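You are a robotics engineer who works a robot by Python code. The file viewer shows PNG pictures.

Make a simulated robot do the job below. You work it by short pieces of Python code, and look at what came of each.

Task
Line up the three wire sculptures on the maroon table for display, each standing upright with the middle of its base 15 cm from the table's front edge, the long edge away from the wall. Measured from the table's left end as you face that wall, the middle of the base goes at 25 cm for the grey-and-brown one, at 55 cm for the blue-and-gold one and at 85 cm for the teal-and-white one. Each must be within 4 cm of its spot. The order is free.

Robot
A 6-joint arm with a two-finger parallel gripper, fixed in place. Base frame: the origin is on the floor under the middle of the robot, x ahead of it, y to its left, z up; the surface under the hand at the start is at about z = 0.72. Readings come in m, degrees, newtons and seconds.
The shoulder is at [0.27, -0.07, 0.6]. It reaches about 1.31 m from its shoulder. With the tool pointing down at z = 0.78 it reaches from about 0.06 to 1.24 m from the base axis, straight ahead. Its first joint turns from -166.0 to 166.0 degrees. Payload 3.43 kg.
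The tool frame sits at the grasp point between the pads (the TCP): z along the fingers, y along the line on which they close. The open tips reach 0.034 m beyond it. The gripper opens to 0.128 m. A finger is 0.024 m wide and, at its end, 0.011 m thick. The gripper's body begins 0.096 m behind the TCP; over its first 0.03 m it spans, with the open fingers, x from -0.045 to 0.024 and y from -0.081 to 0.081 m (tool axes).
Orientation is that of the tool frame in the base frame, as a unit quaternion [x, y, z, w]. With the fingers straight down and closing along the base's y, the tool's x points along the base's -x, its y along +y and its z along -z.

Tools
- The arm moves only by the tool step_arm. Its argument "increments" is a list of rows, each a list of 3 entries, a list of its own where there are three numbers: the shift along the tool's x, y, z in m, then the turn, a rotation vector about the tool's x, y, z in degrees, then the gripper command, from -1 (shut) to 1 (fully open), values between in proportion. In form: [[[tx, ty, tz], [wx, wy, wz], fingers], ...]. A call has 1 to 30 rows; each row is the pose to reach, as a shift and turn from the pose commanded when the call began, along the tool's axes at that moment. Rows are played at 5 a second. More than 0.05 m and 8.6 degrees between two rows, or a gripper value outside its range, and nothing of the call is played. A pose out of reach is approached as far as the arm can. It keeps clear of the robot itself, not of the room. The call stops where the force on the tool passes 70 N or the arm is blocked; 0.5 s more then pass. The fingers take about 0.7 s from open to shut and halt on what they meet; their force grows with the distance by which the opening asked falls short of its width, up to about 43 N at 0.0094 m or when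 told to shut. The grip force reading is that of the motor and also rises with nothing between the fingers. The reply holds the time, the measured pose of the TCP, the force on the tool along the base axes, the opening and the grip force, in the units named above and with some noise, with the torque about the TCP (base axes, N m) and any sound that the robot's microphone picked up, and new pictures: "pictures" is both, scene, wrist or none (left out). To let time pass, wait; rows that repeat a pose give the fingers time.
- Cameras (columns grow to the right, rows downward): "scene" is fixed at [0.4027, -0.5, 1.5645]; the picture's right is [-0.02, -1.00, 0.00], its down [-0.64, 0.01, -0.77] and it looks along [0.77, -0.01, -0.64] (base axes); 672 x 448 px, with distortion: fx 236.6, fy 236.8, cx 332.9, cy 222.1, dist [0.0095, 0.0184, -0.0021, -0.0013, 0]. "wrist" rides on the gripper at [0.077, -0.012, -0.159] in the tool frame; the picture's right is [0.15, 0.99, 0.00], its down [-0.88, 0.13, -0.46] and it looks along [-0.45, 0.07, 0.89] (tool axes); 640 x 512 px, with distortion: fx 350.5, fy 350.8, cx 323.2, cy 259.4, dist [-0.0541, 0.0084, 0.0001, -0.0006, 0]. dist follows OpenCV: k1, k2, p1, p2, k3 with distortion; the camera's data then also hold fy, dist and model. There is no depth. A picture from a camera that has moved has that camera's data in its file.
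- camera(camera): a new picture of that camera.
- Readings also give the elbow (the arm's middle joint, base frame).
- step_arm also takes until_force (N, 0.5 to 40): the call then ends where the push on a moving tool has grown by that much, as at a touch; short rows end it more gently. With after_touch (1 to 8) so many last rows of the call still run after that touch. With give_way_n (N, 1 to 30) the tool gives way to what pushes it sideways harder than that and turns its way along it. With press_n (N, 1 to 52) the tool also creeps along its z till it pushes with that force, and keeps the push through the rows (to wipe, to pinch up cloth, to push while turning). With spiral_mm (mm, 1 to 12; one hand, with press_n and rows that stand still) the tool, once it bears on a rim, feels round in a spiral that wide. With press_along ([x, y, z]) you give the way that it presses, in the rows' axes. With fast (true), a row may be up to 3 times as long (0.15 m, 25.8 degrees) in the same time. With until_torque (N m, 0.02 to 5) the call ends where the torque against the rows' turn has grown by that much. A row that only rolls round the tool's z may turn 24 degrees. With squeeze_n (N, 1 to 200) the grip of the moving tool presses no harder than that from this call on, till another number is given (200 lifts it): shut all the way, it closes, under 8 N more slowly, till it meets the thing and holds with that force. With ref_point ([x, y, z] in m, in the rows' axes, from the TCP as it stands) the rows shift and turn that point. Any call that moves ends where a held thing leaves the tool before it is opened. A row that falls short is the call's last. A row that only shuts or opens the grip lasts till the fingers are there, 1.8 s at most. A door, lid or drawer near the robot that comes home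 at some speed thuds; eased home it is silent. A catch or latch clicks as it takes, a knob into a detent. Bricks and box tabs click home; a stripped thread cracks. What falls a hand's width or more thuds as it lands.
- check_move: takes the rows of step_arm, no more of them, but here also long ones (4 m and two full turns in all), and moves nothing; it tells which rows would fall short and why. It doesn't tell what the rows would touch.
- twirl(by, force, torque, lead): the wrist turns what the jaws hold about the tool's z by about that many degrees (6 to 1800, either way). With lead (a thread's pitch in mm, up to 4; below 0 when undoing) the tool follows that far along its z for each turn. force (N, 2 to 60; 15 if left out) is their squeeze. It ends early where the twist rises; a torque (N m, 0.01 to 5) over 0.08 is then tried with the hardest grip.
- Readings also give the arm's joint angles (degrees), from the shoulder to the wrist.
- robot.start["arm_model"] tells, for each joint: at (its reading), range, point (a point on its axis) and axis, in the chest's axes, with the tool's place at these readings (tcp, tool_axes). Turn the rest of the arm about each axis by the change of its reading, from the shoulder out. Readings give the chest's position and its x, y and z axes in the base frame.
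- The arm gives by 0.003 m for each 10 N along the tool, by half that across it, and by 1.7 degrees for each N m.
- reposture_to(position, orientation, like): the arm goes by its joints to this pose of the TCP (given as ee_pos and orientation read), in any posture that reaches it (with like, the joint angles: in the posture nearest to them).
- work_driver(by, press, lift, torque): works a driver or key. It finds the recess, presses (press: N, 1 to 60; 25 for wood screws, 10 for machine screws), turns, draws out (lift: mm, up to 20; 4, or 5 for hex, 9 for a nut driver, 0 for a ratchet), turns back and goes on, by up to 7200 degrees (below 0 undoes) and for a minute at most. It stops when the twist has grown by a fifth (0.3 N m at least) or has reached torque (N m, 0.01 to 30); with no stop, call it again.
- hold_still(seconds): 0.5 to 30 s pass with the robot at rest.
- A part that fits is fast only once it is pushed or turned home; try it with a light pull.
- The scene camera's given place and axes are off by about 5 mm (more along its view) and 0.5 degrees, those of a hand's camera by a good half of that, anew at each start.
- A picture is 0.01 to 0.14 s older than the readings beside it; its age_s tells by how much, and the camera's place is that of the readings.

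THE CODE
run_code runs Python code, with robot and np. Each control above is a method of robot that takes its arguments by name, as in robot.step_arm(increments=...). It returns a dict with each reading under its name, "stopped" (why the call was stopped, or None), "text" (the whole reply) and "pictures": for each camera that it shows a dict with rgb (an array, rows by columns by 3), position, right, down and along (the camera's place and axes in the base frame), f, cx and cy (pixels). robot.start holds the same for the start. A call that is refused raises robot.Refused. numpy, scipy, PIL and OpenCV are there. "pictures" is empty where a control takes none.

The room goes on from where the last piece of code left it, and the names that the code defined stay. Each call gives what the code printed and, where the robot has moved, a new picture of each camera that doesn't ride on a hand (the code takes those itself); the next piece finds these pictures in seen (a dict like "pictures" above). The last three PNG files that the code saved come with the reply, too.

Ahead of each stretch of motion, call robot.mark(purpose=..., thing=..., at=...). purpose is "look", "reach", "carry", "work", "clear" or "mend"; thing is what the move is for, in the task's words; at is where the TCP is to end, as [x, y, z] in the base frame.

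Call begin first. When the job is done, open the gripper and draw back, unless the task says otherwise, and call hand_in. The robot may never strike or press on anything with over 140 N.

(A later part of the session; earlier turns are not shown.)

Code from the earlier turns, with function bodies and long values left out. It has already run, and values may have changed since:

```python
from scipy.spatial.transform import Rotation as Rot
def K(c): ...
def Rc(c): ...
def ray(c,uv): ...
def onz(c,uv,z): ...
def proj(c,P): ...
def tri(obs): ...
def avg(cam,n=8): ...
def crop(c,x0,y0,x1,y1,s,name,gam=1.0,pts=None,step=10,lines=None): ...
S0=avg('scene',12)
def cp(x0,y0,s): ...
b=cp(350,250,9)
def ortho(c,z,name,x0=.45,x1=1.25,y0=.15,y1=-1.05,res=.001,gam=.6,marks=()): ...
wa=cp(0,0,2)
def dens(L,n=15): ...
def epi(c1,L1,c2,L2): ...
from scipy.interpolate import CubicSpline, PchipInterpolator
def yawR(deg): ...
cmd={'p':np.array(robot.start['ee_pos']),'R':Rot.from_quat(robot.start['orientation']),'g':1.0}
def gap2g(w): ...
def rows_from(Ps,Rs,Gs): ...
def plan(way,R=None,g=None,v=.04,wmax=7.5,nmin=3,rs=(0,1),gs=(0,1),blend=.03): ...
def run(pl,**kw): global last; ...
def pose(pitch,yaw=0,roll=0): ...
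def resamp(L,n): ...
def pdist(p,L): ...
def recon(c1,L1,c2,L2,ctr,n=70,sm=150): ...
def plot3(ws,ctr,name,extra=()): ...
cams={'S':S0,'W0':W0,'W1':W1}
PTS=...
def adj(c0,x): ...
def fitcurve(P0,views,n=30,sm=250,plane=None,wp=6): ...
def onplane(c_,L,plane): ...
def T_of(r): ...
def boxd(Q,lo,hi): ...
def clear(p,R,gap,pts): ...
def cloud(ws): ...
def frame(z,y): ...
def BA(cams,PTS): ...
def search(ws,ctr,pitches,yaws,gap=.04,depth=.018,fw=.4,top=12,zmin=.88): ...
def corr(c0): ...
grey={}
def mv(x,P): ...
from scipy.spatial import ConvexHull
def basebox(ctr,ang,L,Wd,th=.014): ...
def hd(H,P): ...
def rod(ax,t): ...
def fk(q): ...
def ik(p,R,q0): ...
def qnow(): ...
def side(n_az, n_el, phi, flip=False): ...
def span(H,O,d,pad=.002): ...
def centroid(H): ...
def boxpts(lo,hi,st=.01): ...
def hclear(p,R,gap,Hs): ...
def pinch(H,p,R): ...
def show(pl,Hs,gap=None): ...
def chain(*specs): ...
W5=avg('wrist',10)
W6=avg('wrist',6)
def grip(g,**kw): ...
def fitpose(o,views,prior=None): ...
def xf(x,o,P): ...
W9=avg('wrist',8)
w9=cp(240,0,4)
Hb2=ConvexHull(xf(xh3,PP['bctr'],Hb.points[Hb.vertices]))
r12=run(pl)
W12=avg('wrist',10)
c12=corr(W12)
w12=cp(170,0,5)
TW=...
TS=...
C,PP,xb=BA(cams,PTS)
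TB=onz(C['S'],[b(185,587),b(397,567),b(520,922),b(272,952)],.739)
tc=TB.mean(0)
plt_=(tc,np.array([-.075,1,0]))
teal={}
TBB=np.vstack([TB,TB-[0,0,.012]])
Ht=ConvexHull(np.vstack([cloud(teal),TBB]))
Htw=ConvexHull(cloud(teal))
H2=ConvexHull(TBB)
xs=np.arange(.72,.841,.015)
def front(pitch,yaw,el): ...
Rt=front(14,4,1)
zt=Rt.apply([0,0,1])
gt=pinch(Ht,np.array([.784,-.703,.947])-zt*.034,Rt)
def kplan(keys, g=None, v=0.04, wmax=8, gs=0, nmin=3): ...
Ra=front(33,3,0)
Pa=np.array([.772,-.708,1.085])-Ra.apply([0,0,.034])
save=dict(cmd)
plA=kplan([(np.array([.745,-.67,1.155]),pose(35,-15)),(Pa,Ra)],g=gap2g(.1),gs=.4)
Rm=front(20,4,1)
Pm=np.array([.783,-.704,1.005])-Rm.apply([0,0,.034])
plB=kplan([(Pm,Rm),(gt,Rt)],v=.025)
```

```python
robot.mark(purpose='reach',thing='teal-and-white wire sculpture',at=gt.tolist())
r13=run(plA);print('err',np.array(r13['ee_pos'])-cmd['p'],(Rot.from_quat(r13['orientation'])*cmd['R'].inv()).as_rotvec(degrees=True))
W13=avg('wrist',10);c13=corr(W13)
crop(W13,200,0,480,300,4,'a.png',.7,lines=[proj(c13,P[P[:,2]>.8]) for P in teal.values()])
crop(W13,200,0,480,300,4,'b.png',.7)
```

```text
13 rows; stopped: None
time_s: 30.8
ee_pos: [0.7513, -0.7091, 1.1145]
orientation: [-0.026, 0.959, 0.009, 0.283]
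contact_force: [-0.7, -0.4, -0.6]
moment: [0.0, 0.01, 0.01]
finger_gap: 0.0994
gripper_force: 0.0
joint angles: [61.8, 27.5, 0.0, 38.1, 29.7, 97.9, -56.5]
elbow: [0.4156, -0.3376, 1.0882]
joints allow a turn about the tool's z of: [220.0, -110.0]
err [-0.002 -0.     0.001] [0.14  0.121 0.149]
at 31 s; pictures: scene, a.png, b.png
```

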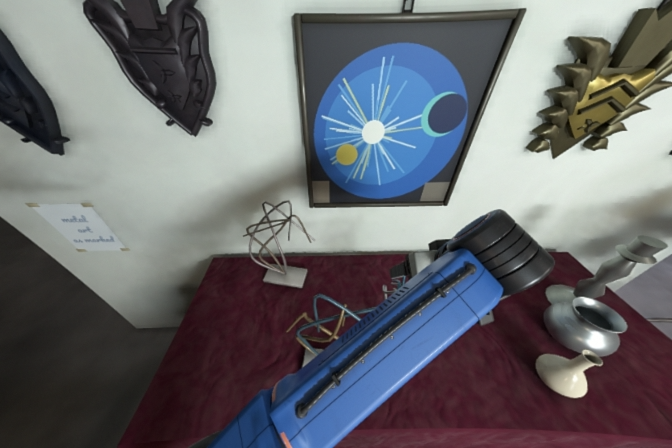

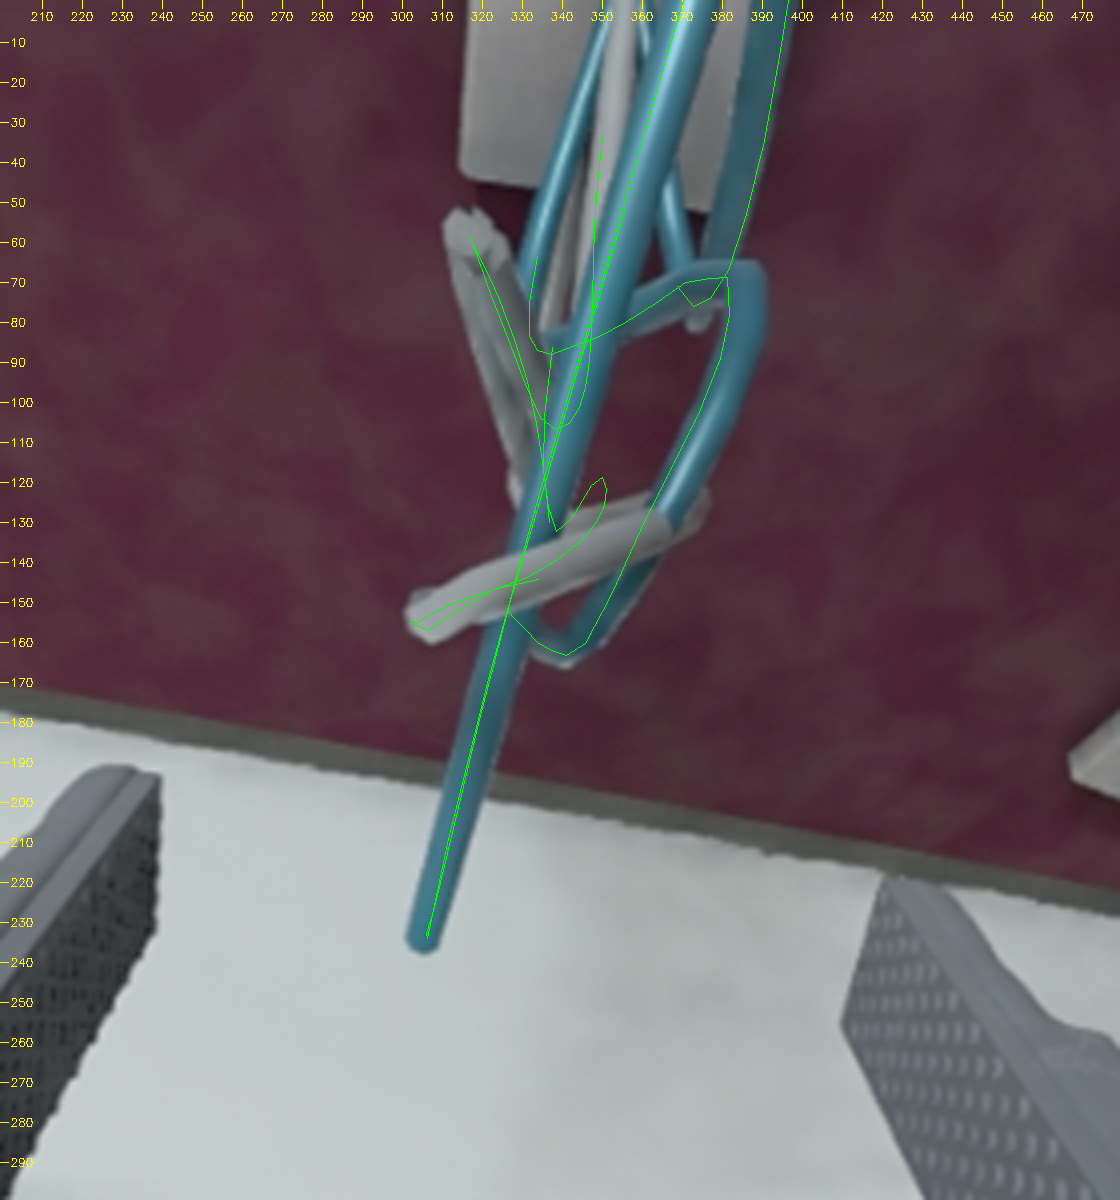

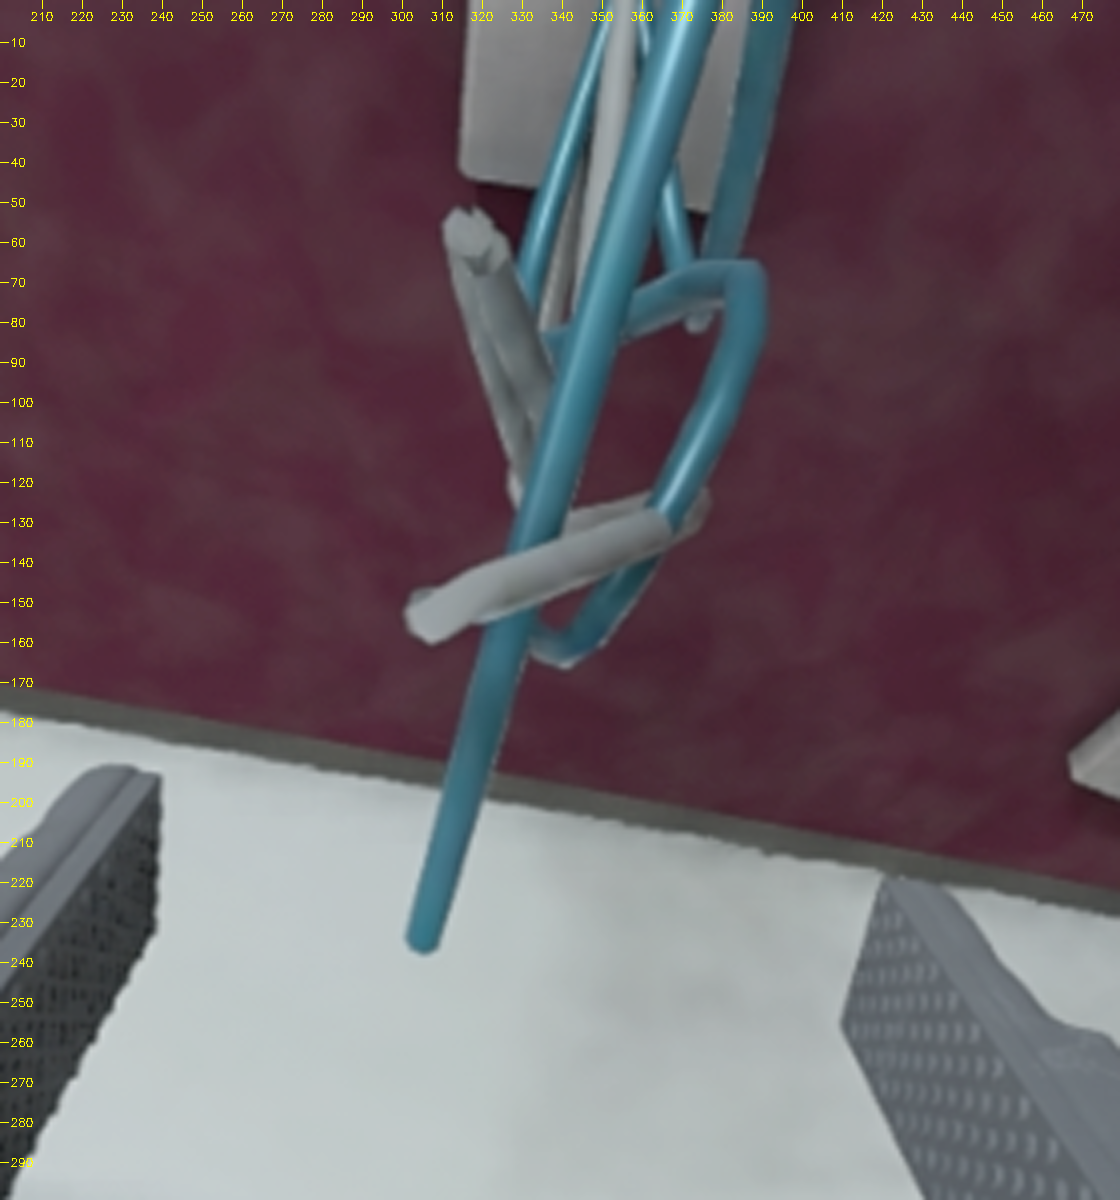

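```python
w13=cp(200,0,4)
T13={'T1':[(693,5),(640,170),(590,340),(530,560),(480,730),(424,935)],'T2':[(607,30),(545,200),(525,290),(545,345),(620,322),(700,280),(742,278),(745,330),(715,420),(675,505),(610,615),(585,648),(560,655),(520,625)],'W1':[(570,522),(650,505),(697,500),(690,515),(640,530),(560,560),(480,592),(425,618)],'W2':[(620,10),(600,170),(590,290)]}
for n in TW:
    wl=[proj(C['W12'],tc)[0]]+[w12(*p) for p in TW[n]]
    teal[n]=fitcurve(teal[n],[(C['W12'],wl,1),(C['S'],[b(*p) for p in TS[n]],1),(c13,[w13(*p) for p in T13[n]],0)],plane=plt_,sm=120)
plot3(teal,tc[:2],'a.png',extra=[np.vstack([TB,TB[:1]])])
crop(W13,200,0,480,300,4,'b.png',.7,lines=[proj(c13,P[P[:,2]>.8]) for P in teal.values()])
Ht=ConvexHull(np.vstack([cloud(teal),TBB]));Htw=ConvexHull(cloud(teal))
print(centroid(Ht),(centroid(Htw)*Htw.volume+centroid(H2)*H2.volume)/(Htw.volume+H2.volume));print('     ',xs)
for H in(Ht,Htw):
    for z in np.arange(1.01,.9,-.015):
        lo,hi=span(H,np.c_[xs,np.zeros(len(xs)),np.full(len(xs),z)],np.array([0,-1.,0]))
        print('%.3f'%z,' '.join('   ...  ' if np.isnan(l) else '%4d+%2d '%(l*1000,(h-l)*1000) for l,h in zip(lo,hi)))
    pinch(H,gt,Rt)
```

```text
[np.float64(0.1), np.float64(0.16), np.float64(0.11)]
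[np.float64(0.38), np.float64(0.41), np.float64(0.38)]
[np.float64(0.13), np.float64(0.18), np.float64(0.57)]
[np.float64(0.15), np.float64(0.26), np.float64(0.07)]
[ 0.779 -0.7    0.851] [ 0.786 -0.696  0.887]
      [0.72  0.735 0.75  0.765 0.78  0.795 0.81  0.825 0.84 ]
1.010  707+17   702+30   698+35   694+37   693+35   693+33   694+29   697+23   705+ 9 
0.995  700+28   696+37   691+42   687+45   685+44   687+40   688+36   693+29   700+16 
0.980  694+36   689+45   684+50   680+53   679+52   680+48   682+43   688+35   696+22 
0.965  687+44   683+53   678+57   675+59   674+58   674+55   676+50   683+40   691+29 
0.950  682+50   678+58   674+61   672+62   671+62   670+60   671+56   679+46   686+35 
0.935  679+54   676+62   672+64   670+64   669+64   668+63   668+61   674+52   682+41 
0.920  677+58   674+65   670+67   669+67   668+66   667+66   666+64   670+57   677+47 
0.905  675+61   672+68   668+69   667+69   666+68   665+68   664+67   667+61   673+53 
width 0.0629 mid 0.0014 | -y pad x 0.0 0.012 z 0.022 0.034 | +y pad x -0.012 0.012 z 0.026 0.034 [ 0.776 -0.703  0.98 ]
1.010  707+17   702+28   698+31   694+33   693+32   693+29   694+25   697+19   705+ 8 
0.995  700+28   696+34   691+37   687+40   685+39   687+35   688+31   693+24   700+13 
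0.980  694+31   689+39   684+43   680+46   679+45   680+41   682+37   688+28   696+17 
0.965  687+35   683+43   678+48   675+50   674+50   674+47   676+42   683+33   691+22 
0.950  682+37   678+46   674+51   672+52   671+52   670+51   671+47   679+37   686+26 
0.935  679+36   676+45   673+50   671+53   669+53   668+52   668+50   674+41   682+31 
0.920  677+35   674+43   671+49   669+53   668+53   667+53   666+52   670+45   677+35 
0.905  676+34   673+42   670+48   668+52   666+54   665+54   664+53   667+47   673+39 
width 0.0564 mid 0.0046 | -y pad x 0.0 0.012 z -0.084 -0.054 | +y pad x -0.012 0.012 z 0.026 0.034 [ 0.776 -0.7    0.98 ]
at 31 s; pictures: a.png, b.png
```

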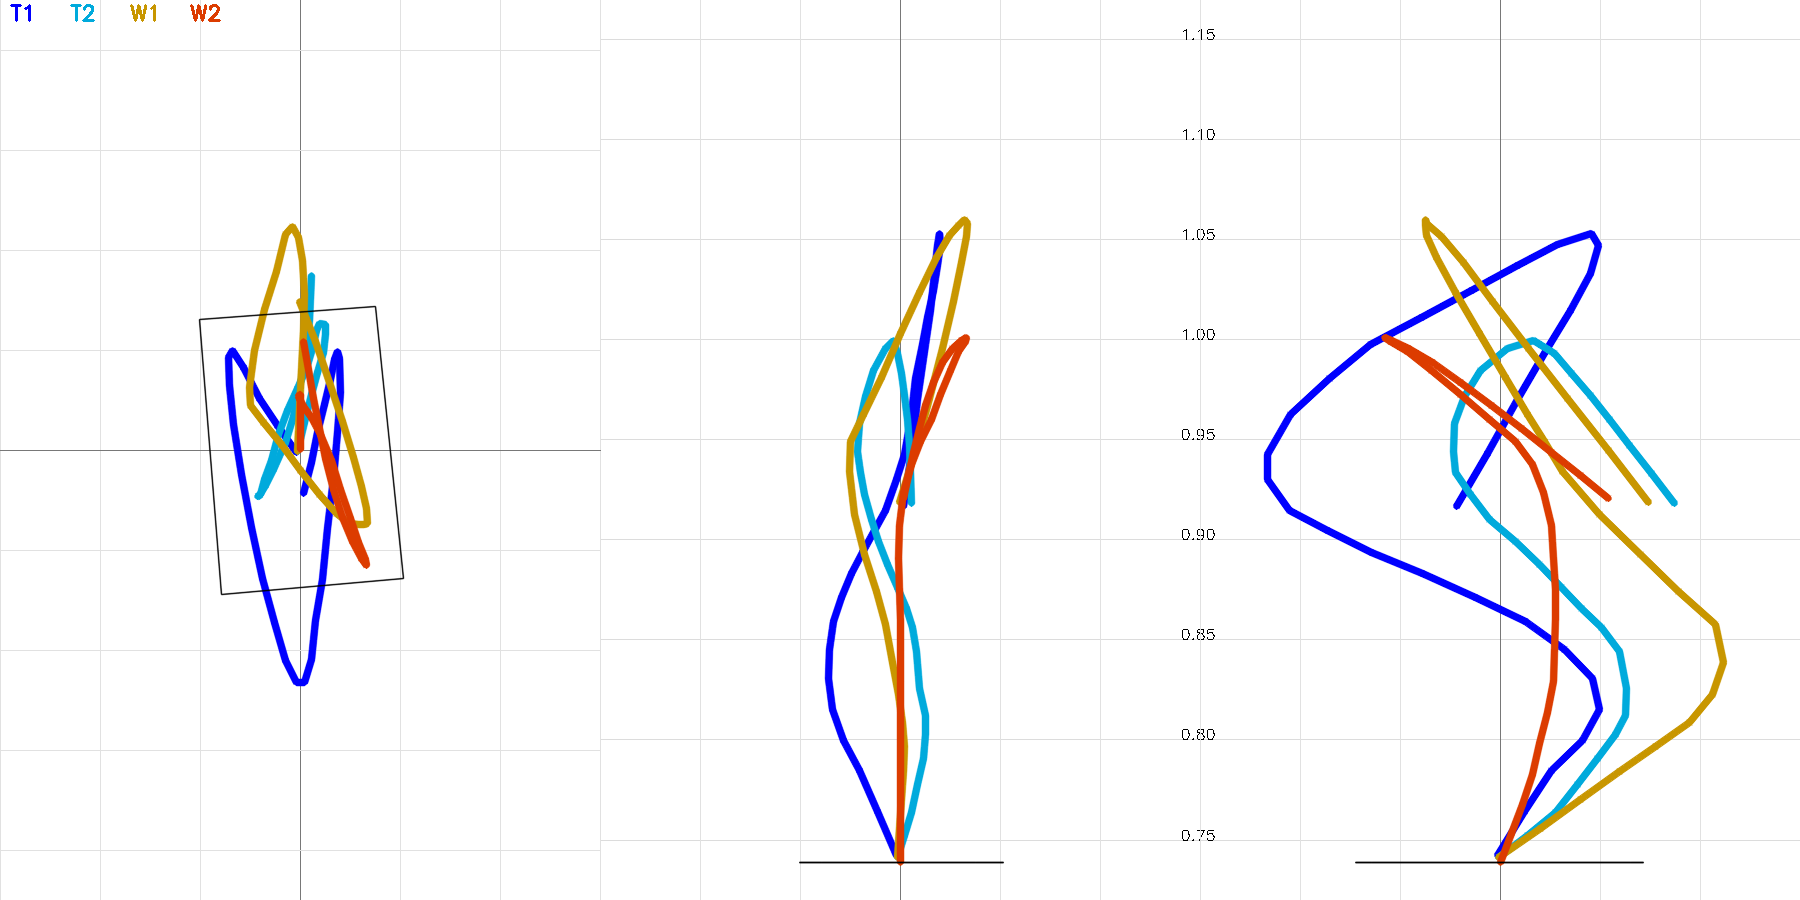

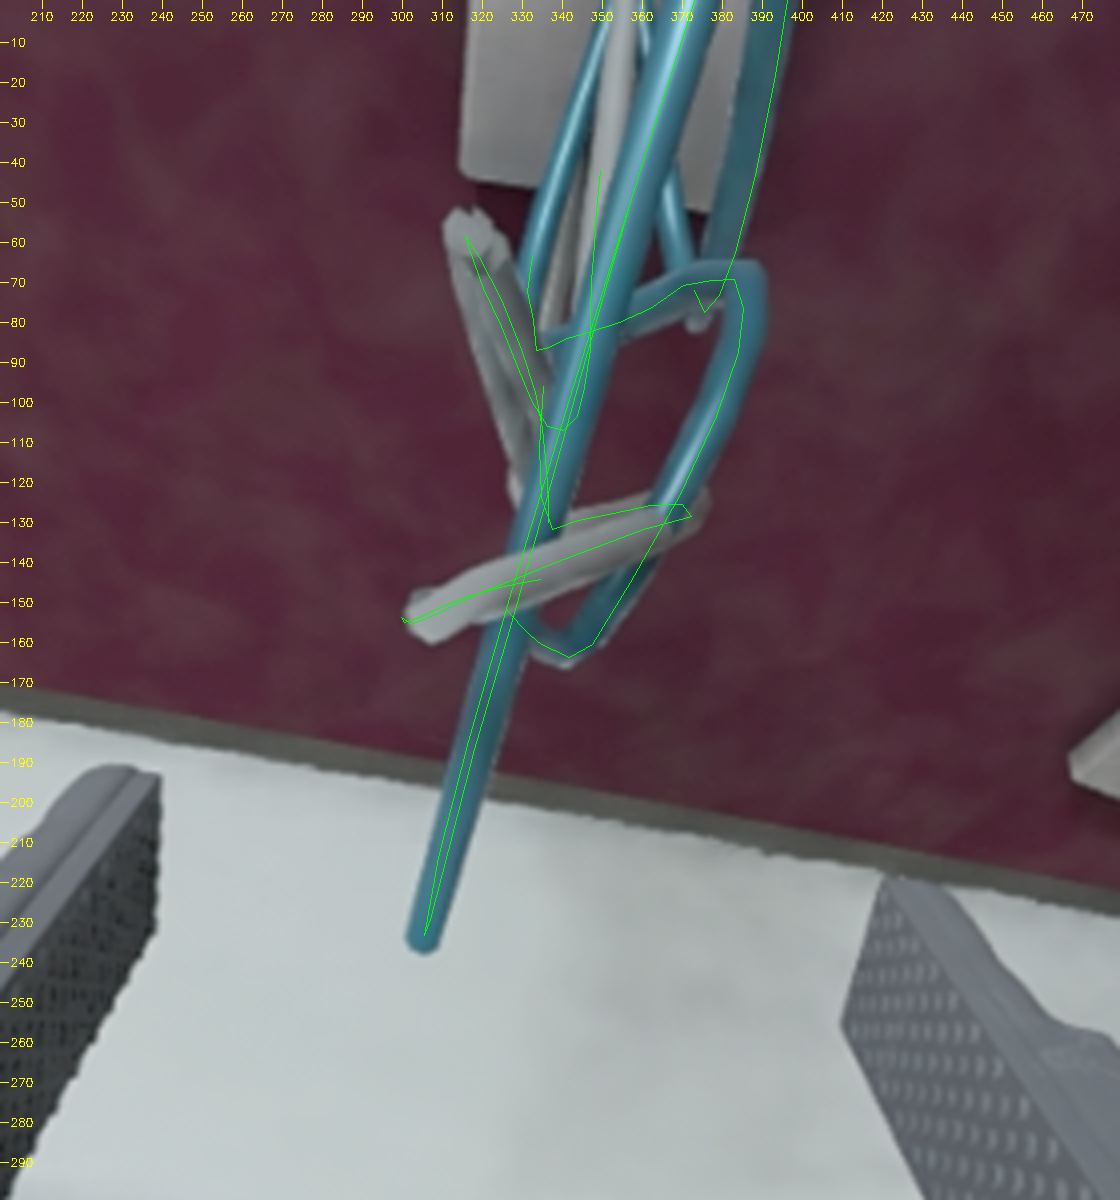

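```python
Rt=front(14,5,2);zt=Rt.apply([0,0,1]);gt=pinch(Ht,np.array([.785,-.703,.945])-zt*.034,Rt)+[.001,.0005,0]
Rm=front(20,5,2);Pm=np.array([.784,-.703,1.005])-Rm.apply([0,0,.034])
plB=kplan([(Pm,Rm),(gt,Rt)],v=.025)
print(np.min([hclear(p,R,.1,[Hb2]) for p,R,g in zip(*plB)],0),np.min([hclear(p,R,.1,[Ht]) for p,R,g in zip(*plB)],0))
r14=run(plB)
W14=avg('wrist',4);c14=corr(W14)
crop(W14,0,0,640,400,2,'a.png',.7,step=20,lines=[proj(c14,P[P[:,2]<1.02]) for P in teal.values()]+[proj(c14,np.vstack([TB,TB[:1]]))])
if np.linalg.norm(r14['contact_force'])<2.5:
    r15=grip(-1)
    W15=avg('wrist',6);c15=corr(W15)
    crop(W15,0,0,640,400,2,'b.png',.7,step=20,lines=[proj(c15,np.vstack([TB,TB[:1]]))])
```

```text
width 0.0632 mid 0.0011 | -y pad x 0.0 0.012 z 0.026 0.034 | +y pad x -0.008 0.012 z 0.024 0.034 [ 0.777 -0.704  0.978]
[0.029 0.018 0.034 0.039] [0.017 0.004 0.042 0.078]
9 rows; stopped: None
time_s: 32.8
ee_pos: [0.7764, -0.7027, 0.9777]
orientation: [-0.039, 0.991, 0.025, 0.122]
contact_force: [1.0, 0.3, 0.9]
moment: [0.03, -0.03, -0.01]
finger_gap: 0.0994
gripper_force: 0.1
joint angles: [55.4, 28.8, 0.0, 49.1, 13.4, 96.7, -57.8]
elbow: [0.4473, -0.328, 1.0822]
joints allow a turn about the tool's z of: [230.0, -110.0]
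1 rows; stopped: None
time_s: 34.7
ee_pos: [0.7764, -0.7023, 0.9794]
orientation: [-0.038, 0.992, 0.028, 0.118]
contact_force: [3.0, -1.4, 3.4]
mean force: [1.33, -0.29, 1.6]
moment: [0.24, 0.0, -0.04]
finger_gap: 0.0502
gripper_force: 42.4
joint angles: [55.3, 29.2, 0.0, 48.3, 13.4, 97.5, -57.4]
elbow: [0.4526, -0.3314, 1.0814]
joints allow a turn about the tool's z of: [230.0, -110.0]
at 35 s; pictures: scene, a.png, b.png
```

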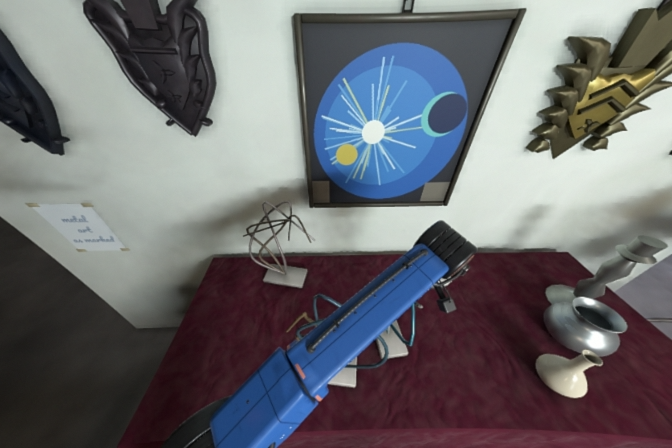

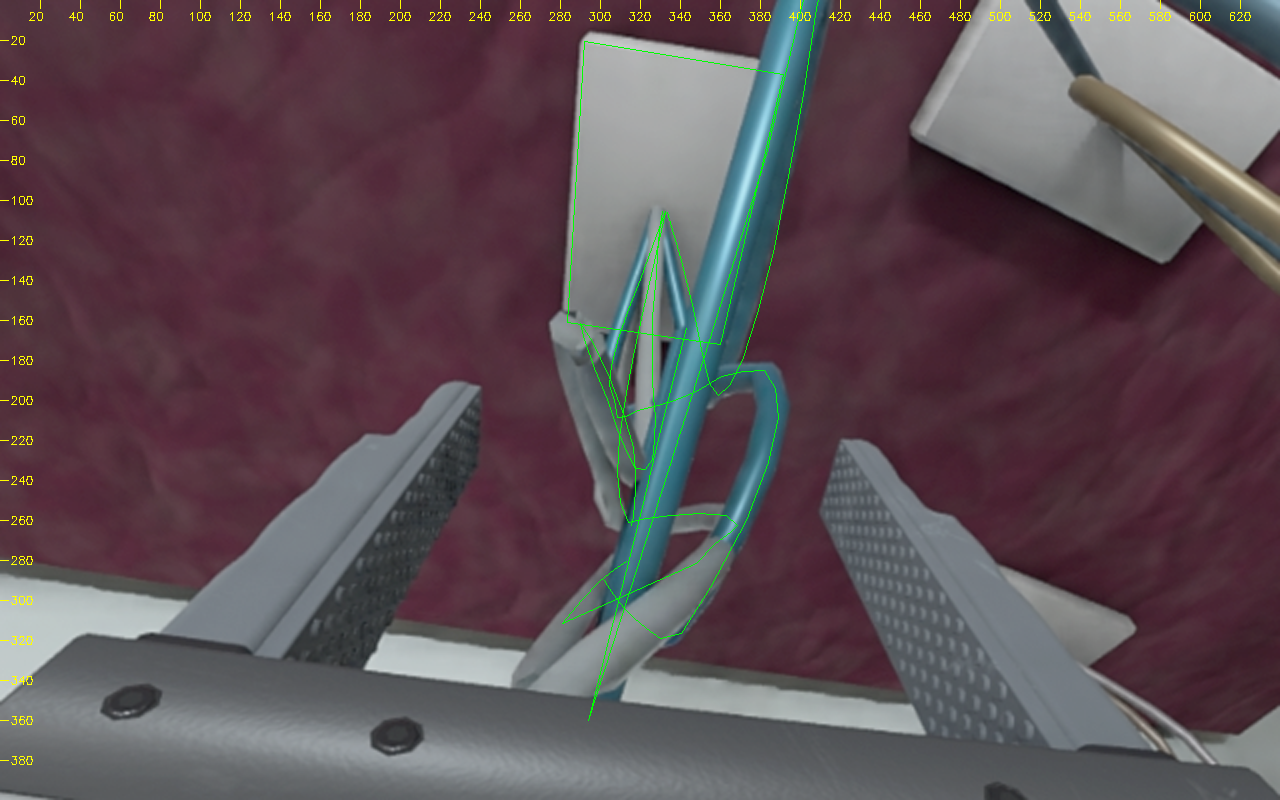

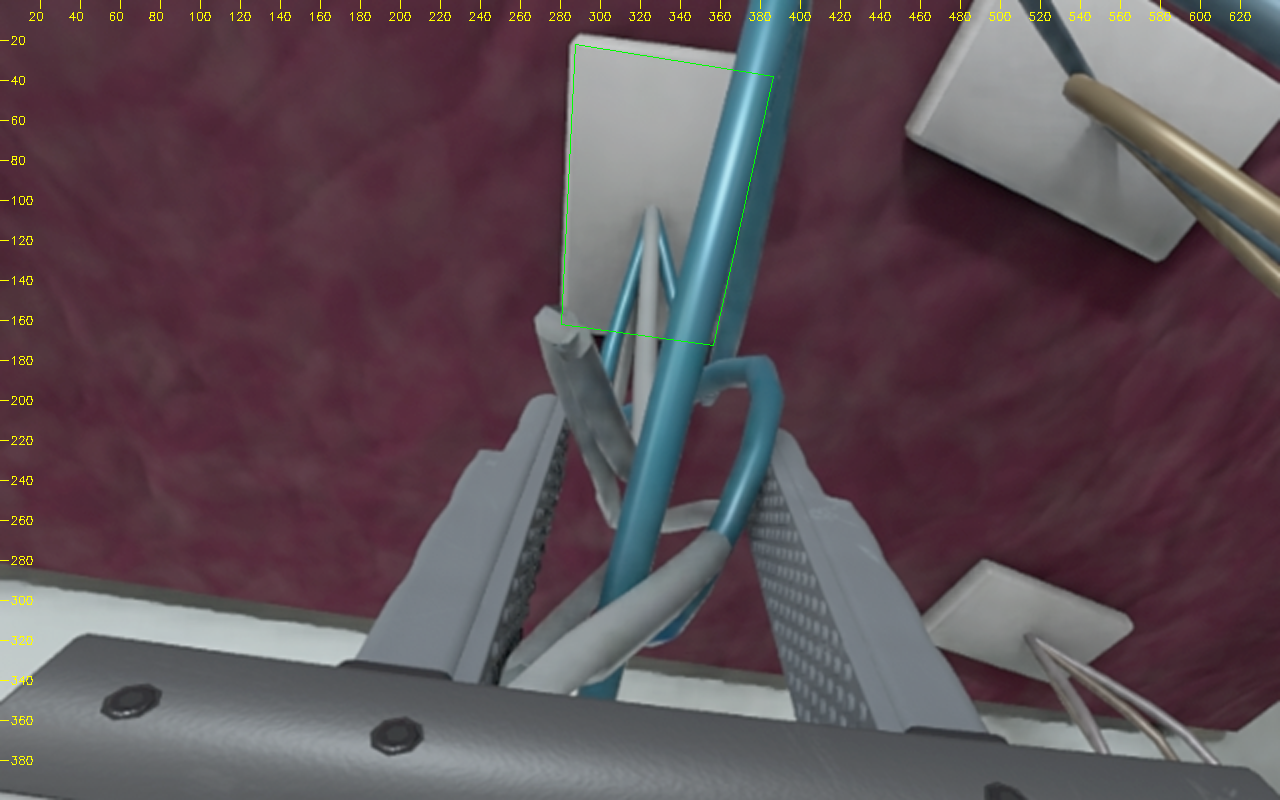

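```python
Y=Rot.from_euler('z',-42,degrees=True);T=np.array([.688,-.811,tc[2]]);pe=T+Y.apply(gt-tc)
keys=[(gt+[0,-.004,.02],Rt),(gt+[-.035,-.07,.028],Rot.from_euler('z',-16,degrees=True)*Rt),(pe+[0,.003,.022],Y*Rt)]
pl=kplan(keys,v=.02,wmax=5.5)
Vt=Rt.inv().apply(Ht.points[Ht.vertices]-gt)
for p,R,g in zip(*pl): print(p,hclear(p,R,.05,[Hb2]),hd(Hb2,p+R.apply(Vt)).min().round(3),hd(ConvexHull(p+R.apply(Vt)),Hb2.points).min().round(3))
ck=robot.check_move(increments=rows_from(*pl))['text'];print(ck)
assert ck.startswith('every')
robot.mark(purpose='carry',thing='teal-and-white wire sculpture',at=pe.tolist())
r16=run(pl)
W16=avg('wrist',6);c16=corr(W16);S16=avg('scene',6)
p15,R15=T_of(r15);p16,R16=T_of(r16);TB16=p16+(R16*R15.inv()).apply(TB-p15)
crop(W16,0,0,640,400,2,'a.png',.7,step=20,lines=[proj(c16,np.vstack([TB16,TB16[:1]]))])
crop(S16,340,250,520,420,6,'b.png',.8,lines=[proj(C['S'],np.vstack([TB16,TB16[:1]]))])
```

```text
[ 0.778 -0.703  0.981] [0.052 0.019 0.034 0.042] 0.054 0.055
[ 0.778 -0.704  0.989] [0.053 0.02  0.035 0.043] 0.055 0.055
[ 0.778 -0.707  0.998] [0.054 0.021 0.037 0.044] 0.056 0.057
[ 0.776 -0.715  1.001] [0.055 0.023 0.044 0.044] 0.06 0.061
[ 0.77  -0.729  1.003] [0.057 0.023 0.054 0.043] 0.068 0.067
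[ 0.761 -0.745  1.005] [0.062 0.023 0.066 0.048] 0.077 0.074
[ 0.752 -0.761  1.006] [0.073 0.029 0.076 0.052] 0.085 0.081
[ 0.743 -0.773  1.006] [0.082 0.037 0.086 0.058] 0.089 0.085
[ 0.735 -0.781  1.006] [0.088 0.043 0.093 0.065] 0.09 0.088
[ 0.725 -0.789  1.006] [0.093 0.049 0.1   0.073] 0.092 0.089
[ 0.716 -0.796  1.005] [0.098 0.055 0.106 0.08 ] 0.092 0.091
[ 0.705 -0.802  1.004] [0.102 0.06  0.111 0.086] 0.092 0.092
[ 0.694 -0.806  1.003] [0.105 0.065 0.115 0.091] 0.094 0.092
[ 0.686 -0.809  1.001] [0.106 0.068 0.116 0.093] 0.095 0.092
[ 0.681 -0.81   1.   ] [0.107 0.07  0.117 0.095] 0.095 0.091
[ 0.68 -0.81  1.  ] [0.107 0.07  0.117 0.095] 0.095 0.091
every row is in reach
16 rows; stopped: None
time_s: 38.5
ee_pos: [0.6795, -0.809, 1.0002]
orientation: [0.316, 0.941, -0.02, 0.118]
contact_force: [0.9, -0.2, -9.4]
moment: [-0.02, 0.03, 0.0]
finger_gap: 0.0497
gripper_force: 40.2
joint angles: [63.4, 31.5, 0.0, 41.6, 8.0, 95.3, -24.8]
elbow: [0.4209, -0.3733, 1.065]
joints allow a turn about the tool's z of: [190.0, -140.0]
at 39 s; pictures: scene, a.png, b.png
```

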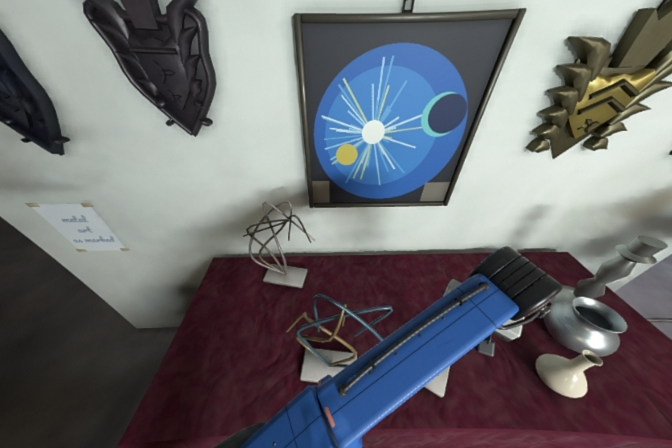

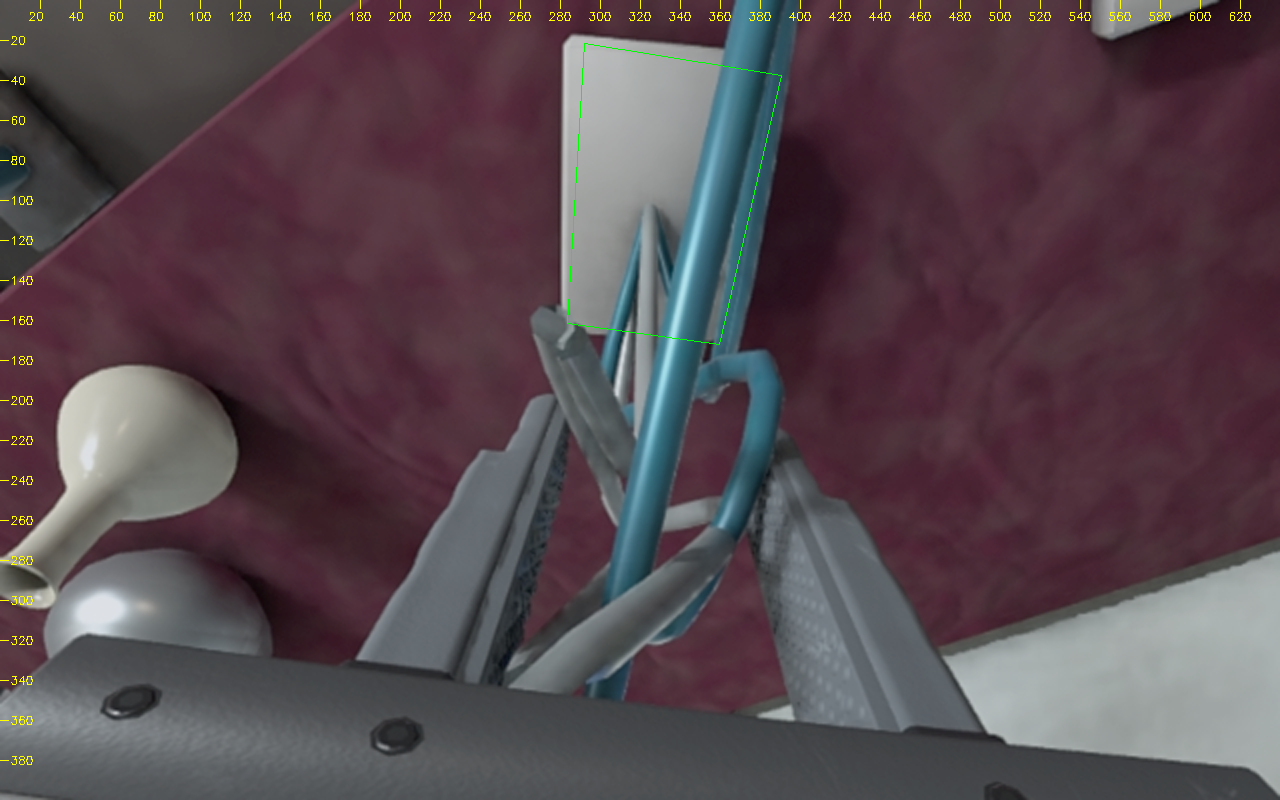

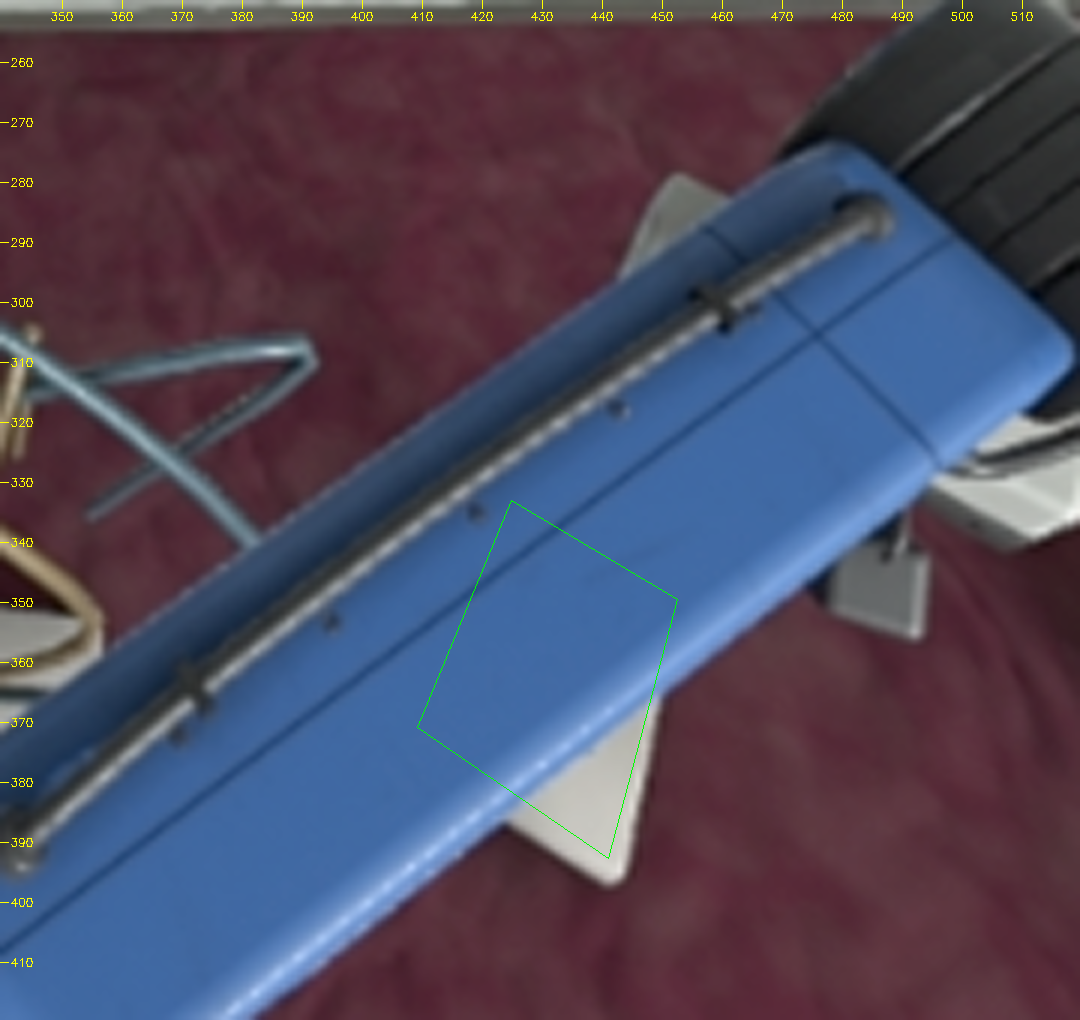

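```python
now=onz(c16,[wa(649,206)],.76)[0];print(now,TB16.mean(0),onz(c16,[wa(352,2),wa(180,146),wa(2,293)],.728))
dxy=np.r_[(T-now)[:2],0];print(dxy)
p0=cmd['p'].copy();R0=cmd['R']
pl=plan([p0+dxy+[0,0,-.012],p0+dxy+[0,0,-.027]],v=.006,blend=.006)
r17=run(pl,until_force=4)
W17=avg('wrist',4);c17=corr(W17)
crop(W17,0,0,640,400,2,'a.png',.7,step=20,pts=proj(c17,[T]))
```

```text
[ 0.681 -0.814  0.76 ] [ 0.686 -0.81   0.76 ] [[ 0.537 -0.897  0.728]
 [ 0.538 -1.022  0.728]
 [ 0.536 -1.191  0.728]]
[0.007 0.003 0.   ]
8 rows; stopped: stopped in row 7: the force on the tool changed by as much as was asked; the commanded pose now lies on the row's line, as far along as the tool got
time_s: 40.5
ee_pos: [0.6854, -0.8068, 0.9809]
orientation: [0.316, 0.941, -0.018, 0.119]
contact_force: [-1.2, 0.3, -6.5]
moment: [0.1, 0.02, 0.01]
finger_gap: 0.0497
gripper_force: 39.9
joint angles: [62.9, 30.2, 0.0, 46.3, 8.0, 91.8, -24.8]
elbow: [0.42, -0.3626, 1.0745]
joints allow a turn about the tool's z of: [190.0, -140.0]
stopped in row 7: the force on the tool changed by as much as was asked; the commanded pose now lies on the row's line, as far along as the tool got
at 41 s; pictures: scene, a.png
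```

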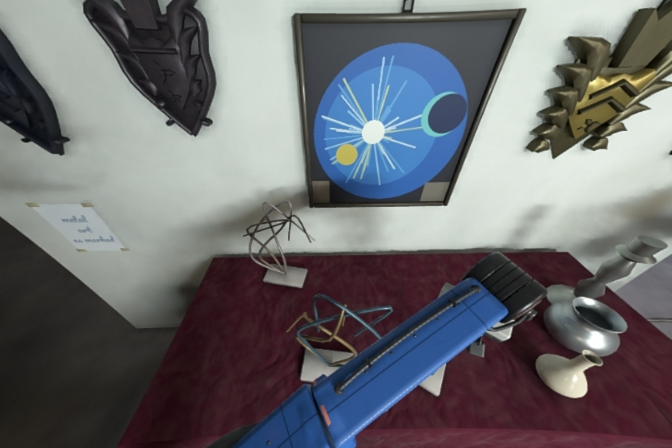

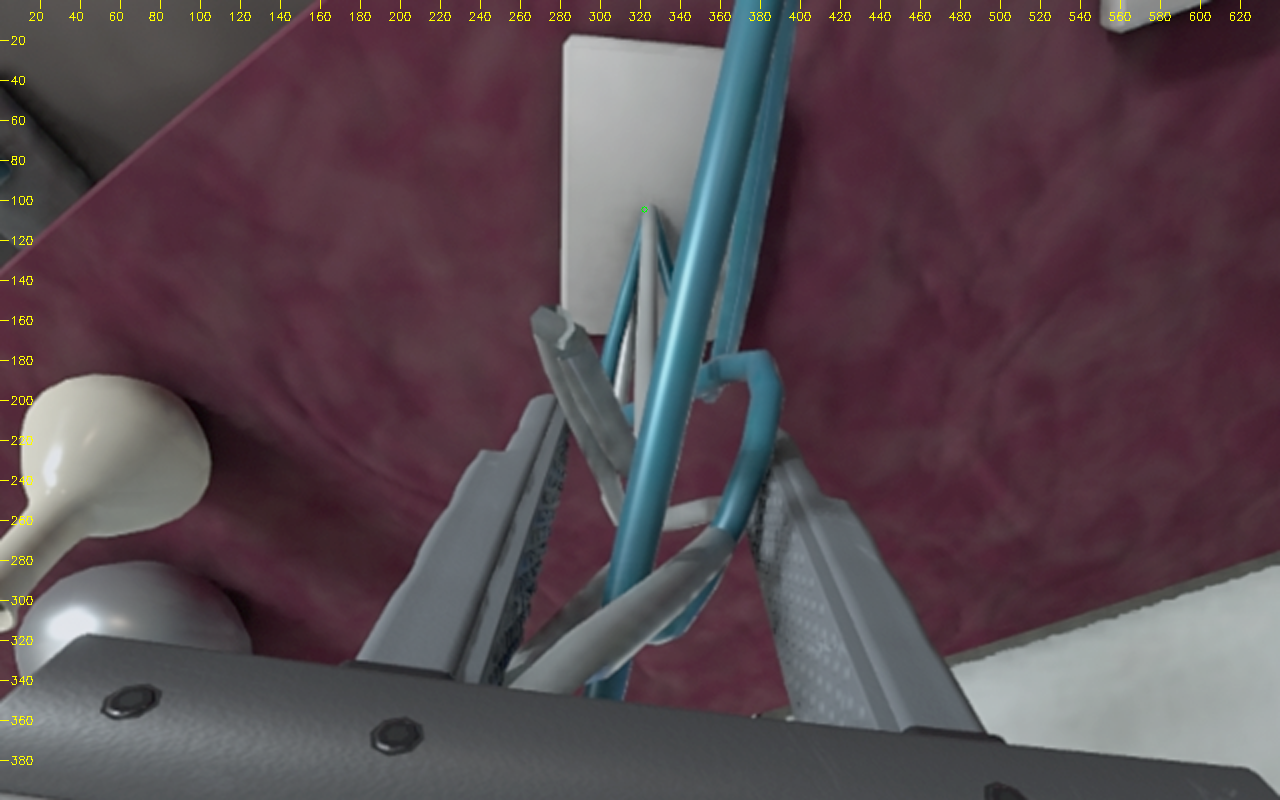

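```python
cmd.update(p=np.r_[(p0+dxy)[:2],r17['ee_pos'][2]-.0005],R=R0)
run(([cmd['p']+[0,0,-.0015]],[R0],[-1]))
robot.mark(purpose='clear',thing='teal-and-white wire sculpture',at=[0.67,-0.79,1.13])
r18=grip(gap2g(.1))
W18=avg('wrist',6);c18=corr(W18)
crop(W18,0,0,640,400,2,'a.png',.7,step=20,pts=proj(c18,[T]))
crop(W5,400,0,640,290,5,'b.png',.8,lines=[proj(C['W5'],P[P[:,2]>.8]) for P in grey.values()])
crop(W5,400,0,640,290,5,'c.png',.8)
```

```text
1 rows; stopped: None
time_s: 40.9
ee_pos: [0.6854, -0.8068, 0.9809]
orientation: [0.316, 0.941, -0.02, 0.12]
contact_force: [-0.3, 0.6, -5.2]
moment: [0.12, 0.01, 0.02]
finger_gap: 0.0497
gripper_force: 40.7
joint angles: [62.9, 30.2, 0.0, 46.3, 8.0, 91.8, -24.8]
elbow: [0.42, -0.3626, 1.0745]
joints allow a turn about the tool's z of: [190.0, -140.0]
1 rows; stopped: None
time_s: 42.1
ee_pos: [0.6861, -0.8039, 0.9801]
orientation: [0.315, 0.941, -0.02, 0.119]
contact_force: [-0.4, 0.0, -0.4]
mean force: [0.09, 0.16, -0.88]
moment: [0.01, 0.01, 0.0]
finger_gap: 0.0995
gripper_force: 0.0
joint angles: [62.8, 30.0, 0.0, 46.9, 7.8, 91.4, -24.8]
elbow: [0.4168, -0.3607, 1.071]
joints allow a turn about the tool's z of: [190.0, -140.0]
at 42 s; pictures: scene, a.png, b.png, c.png
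```

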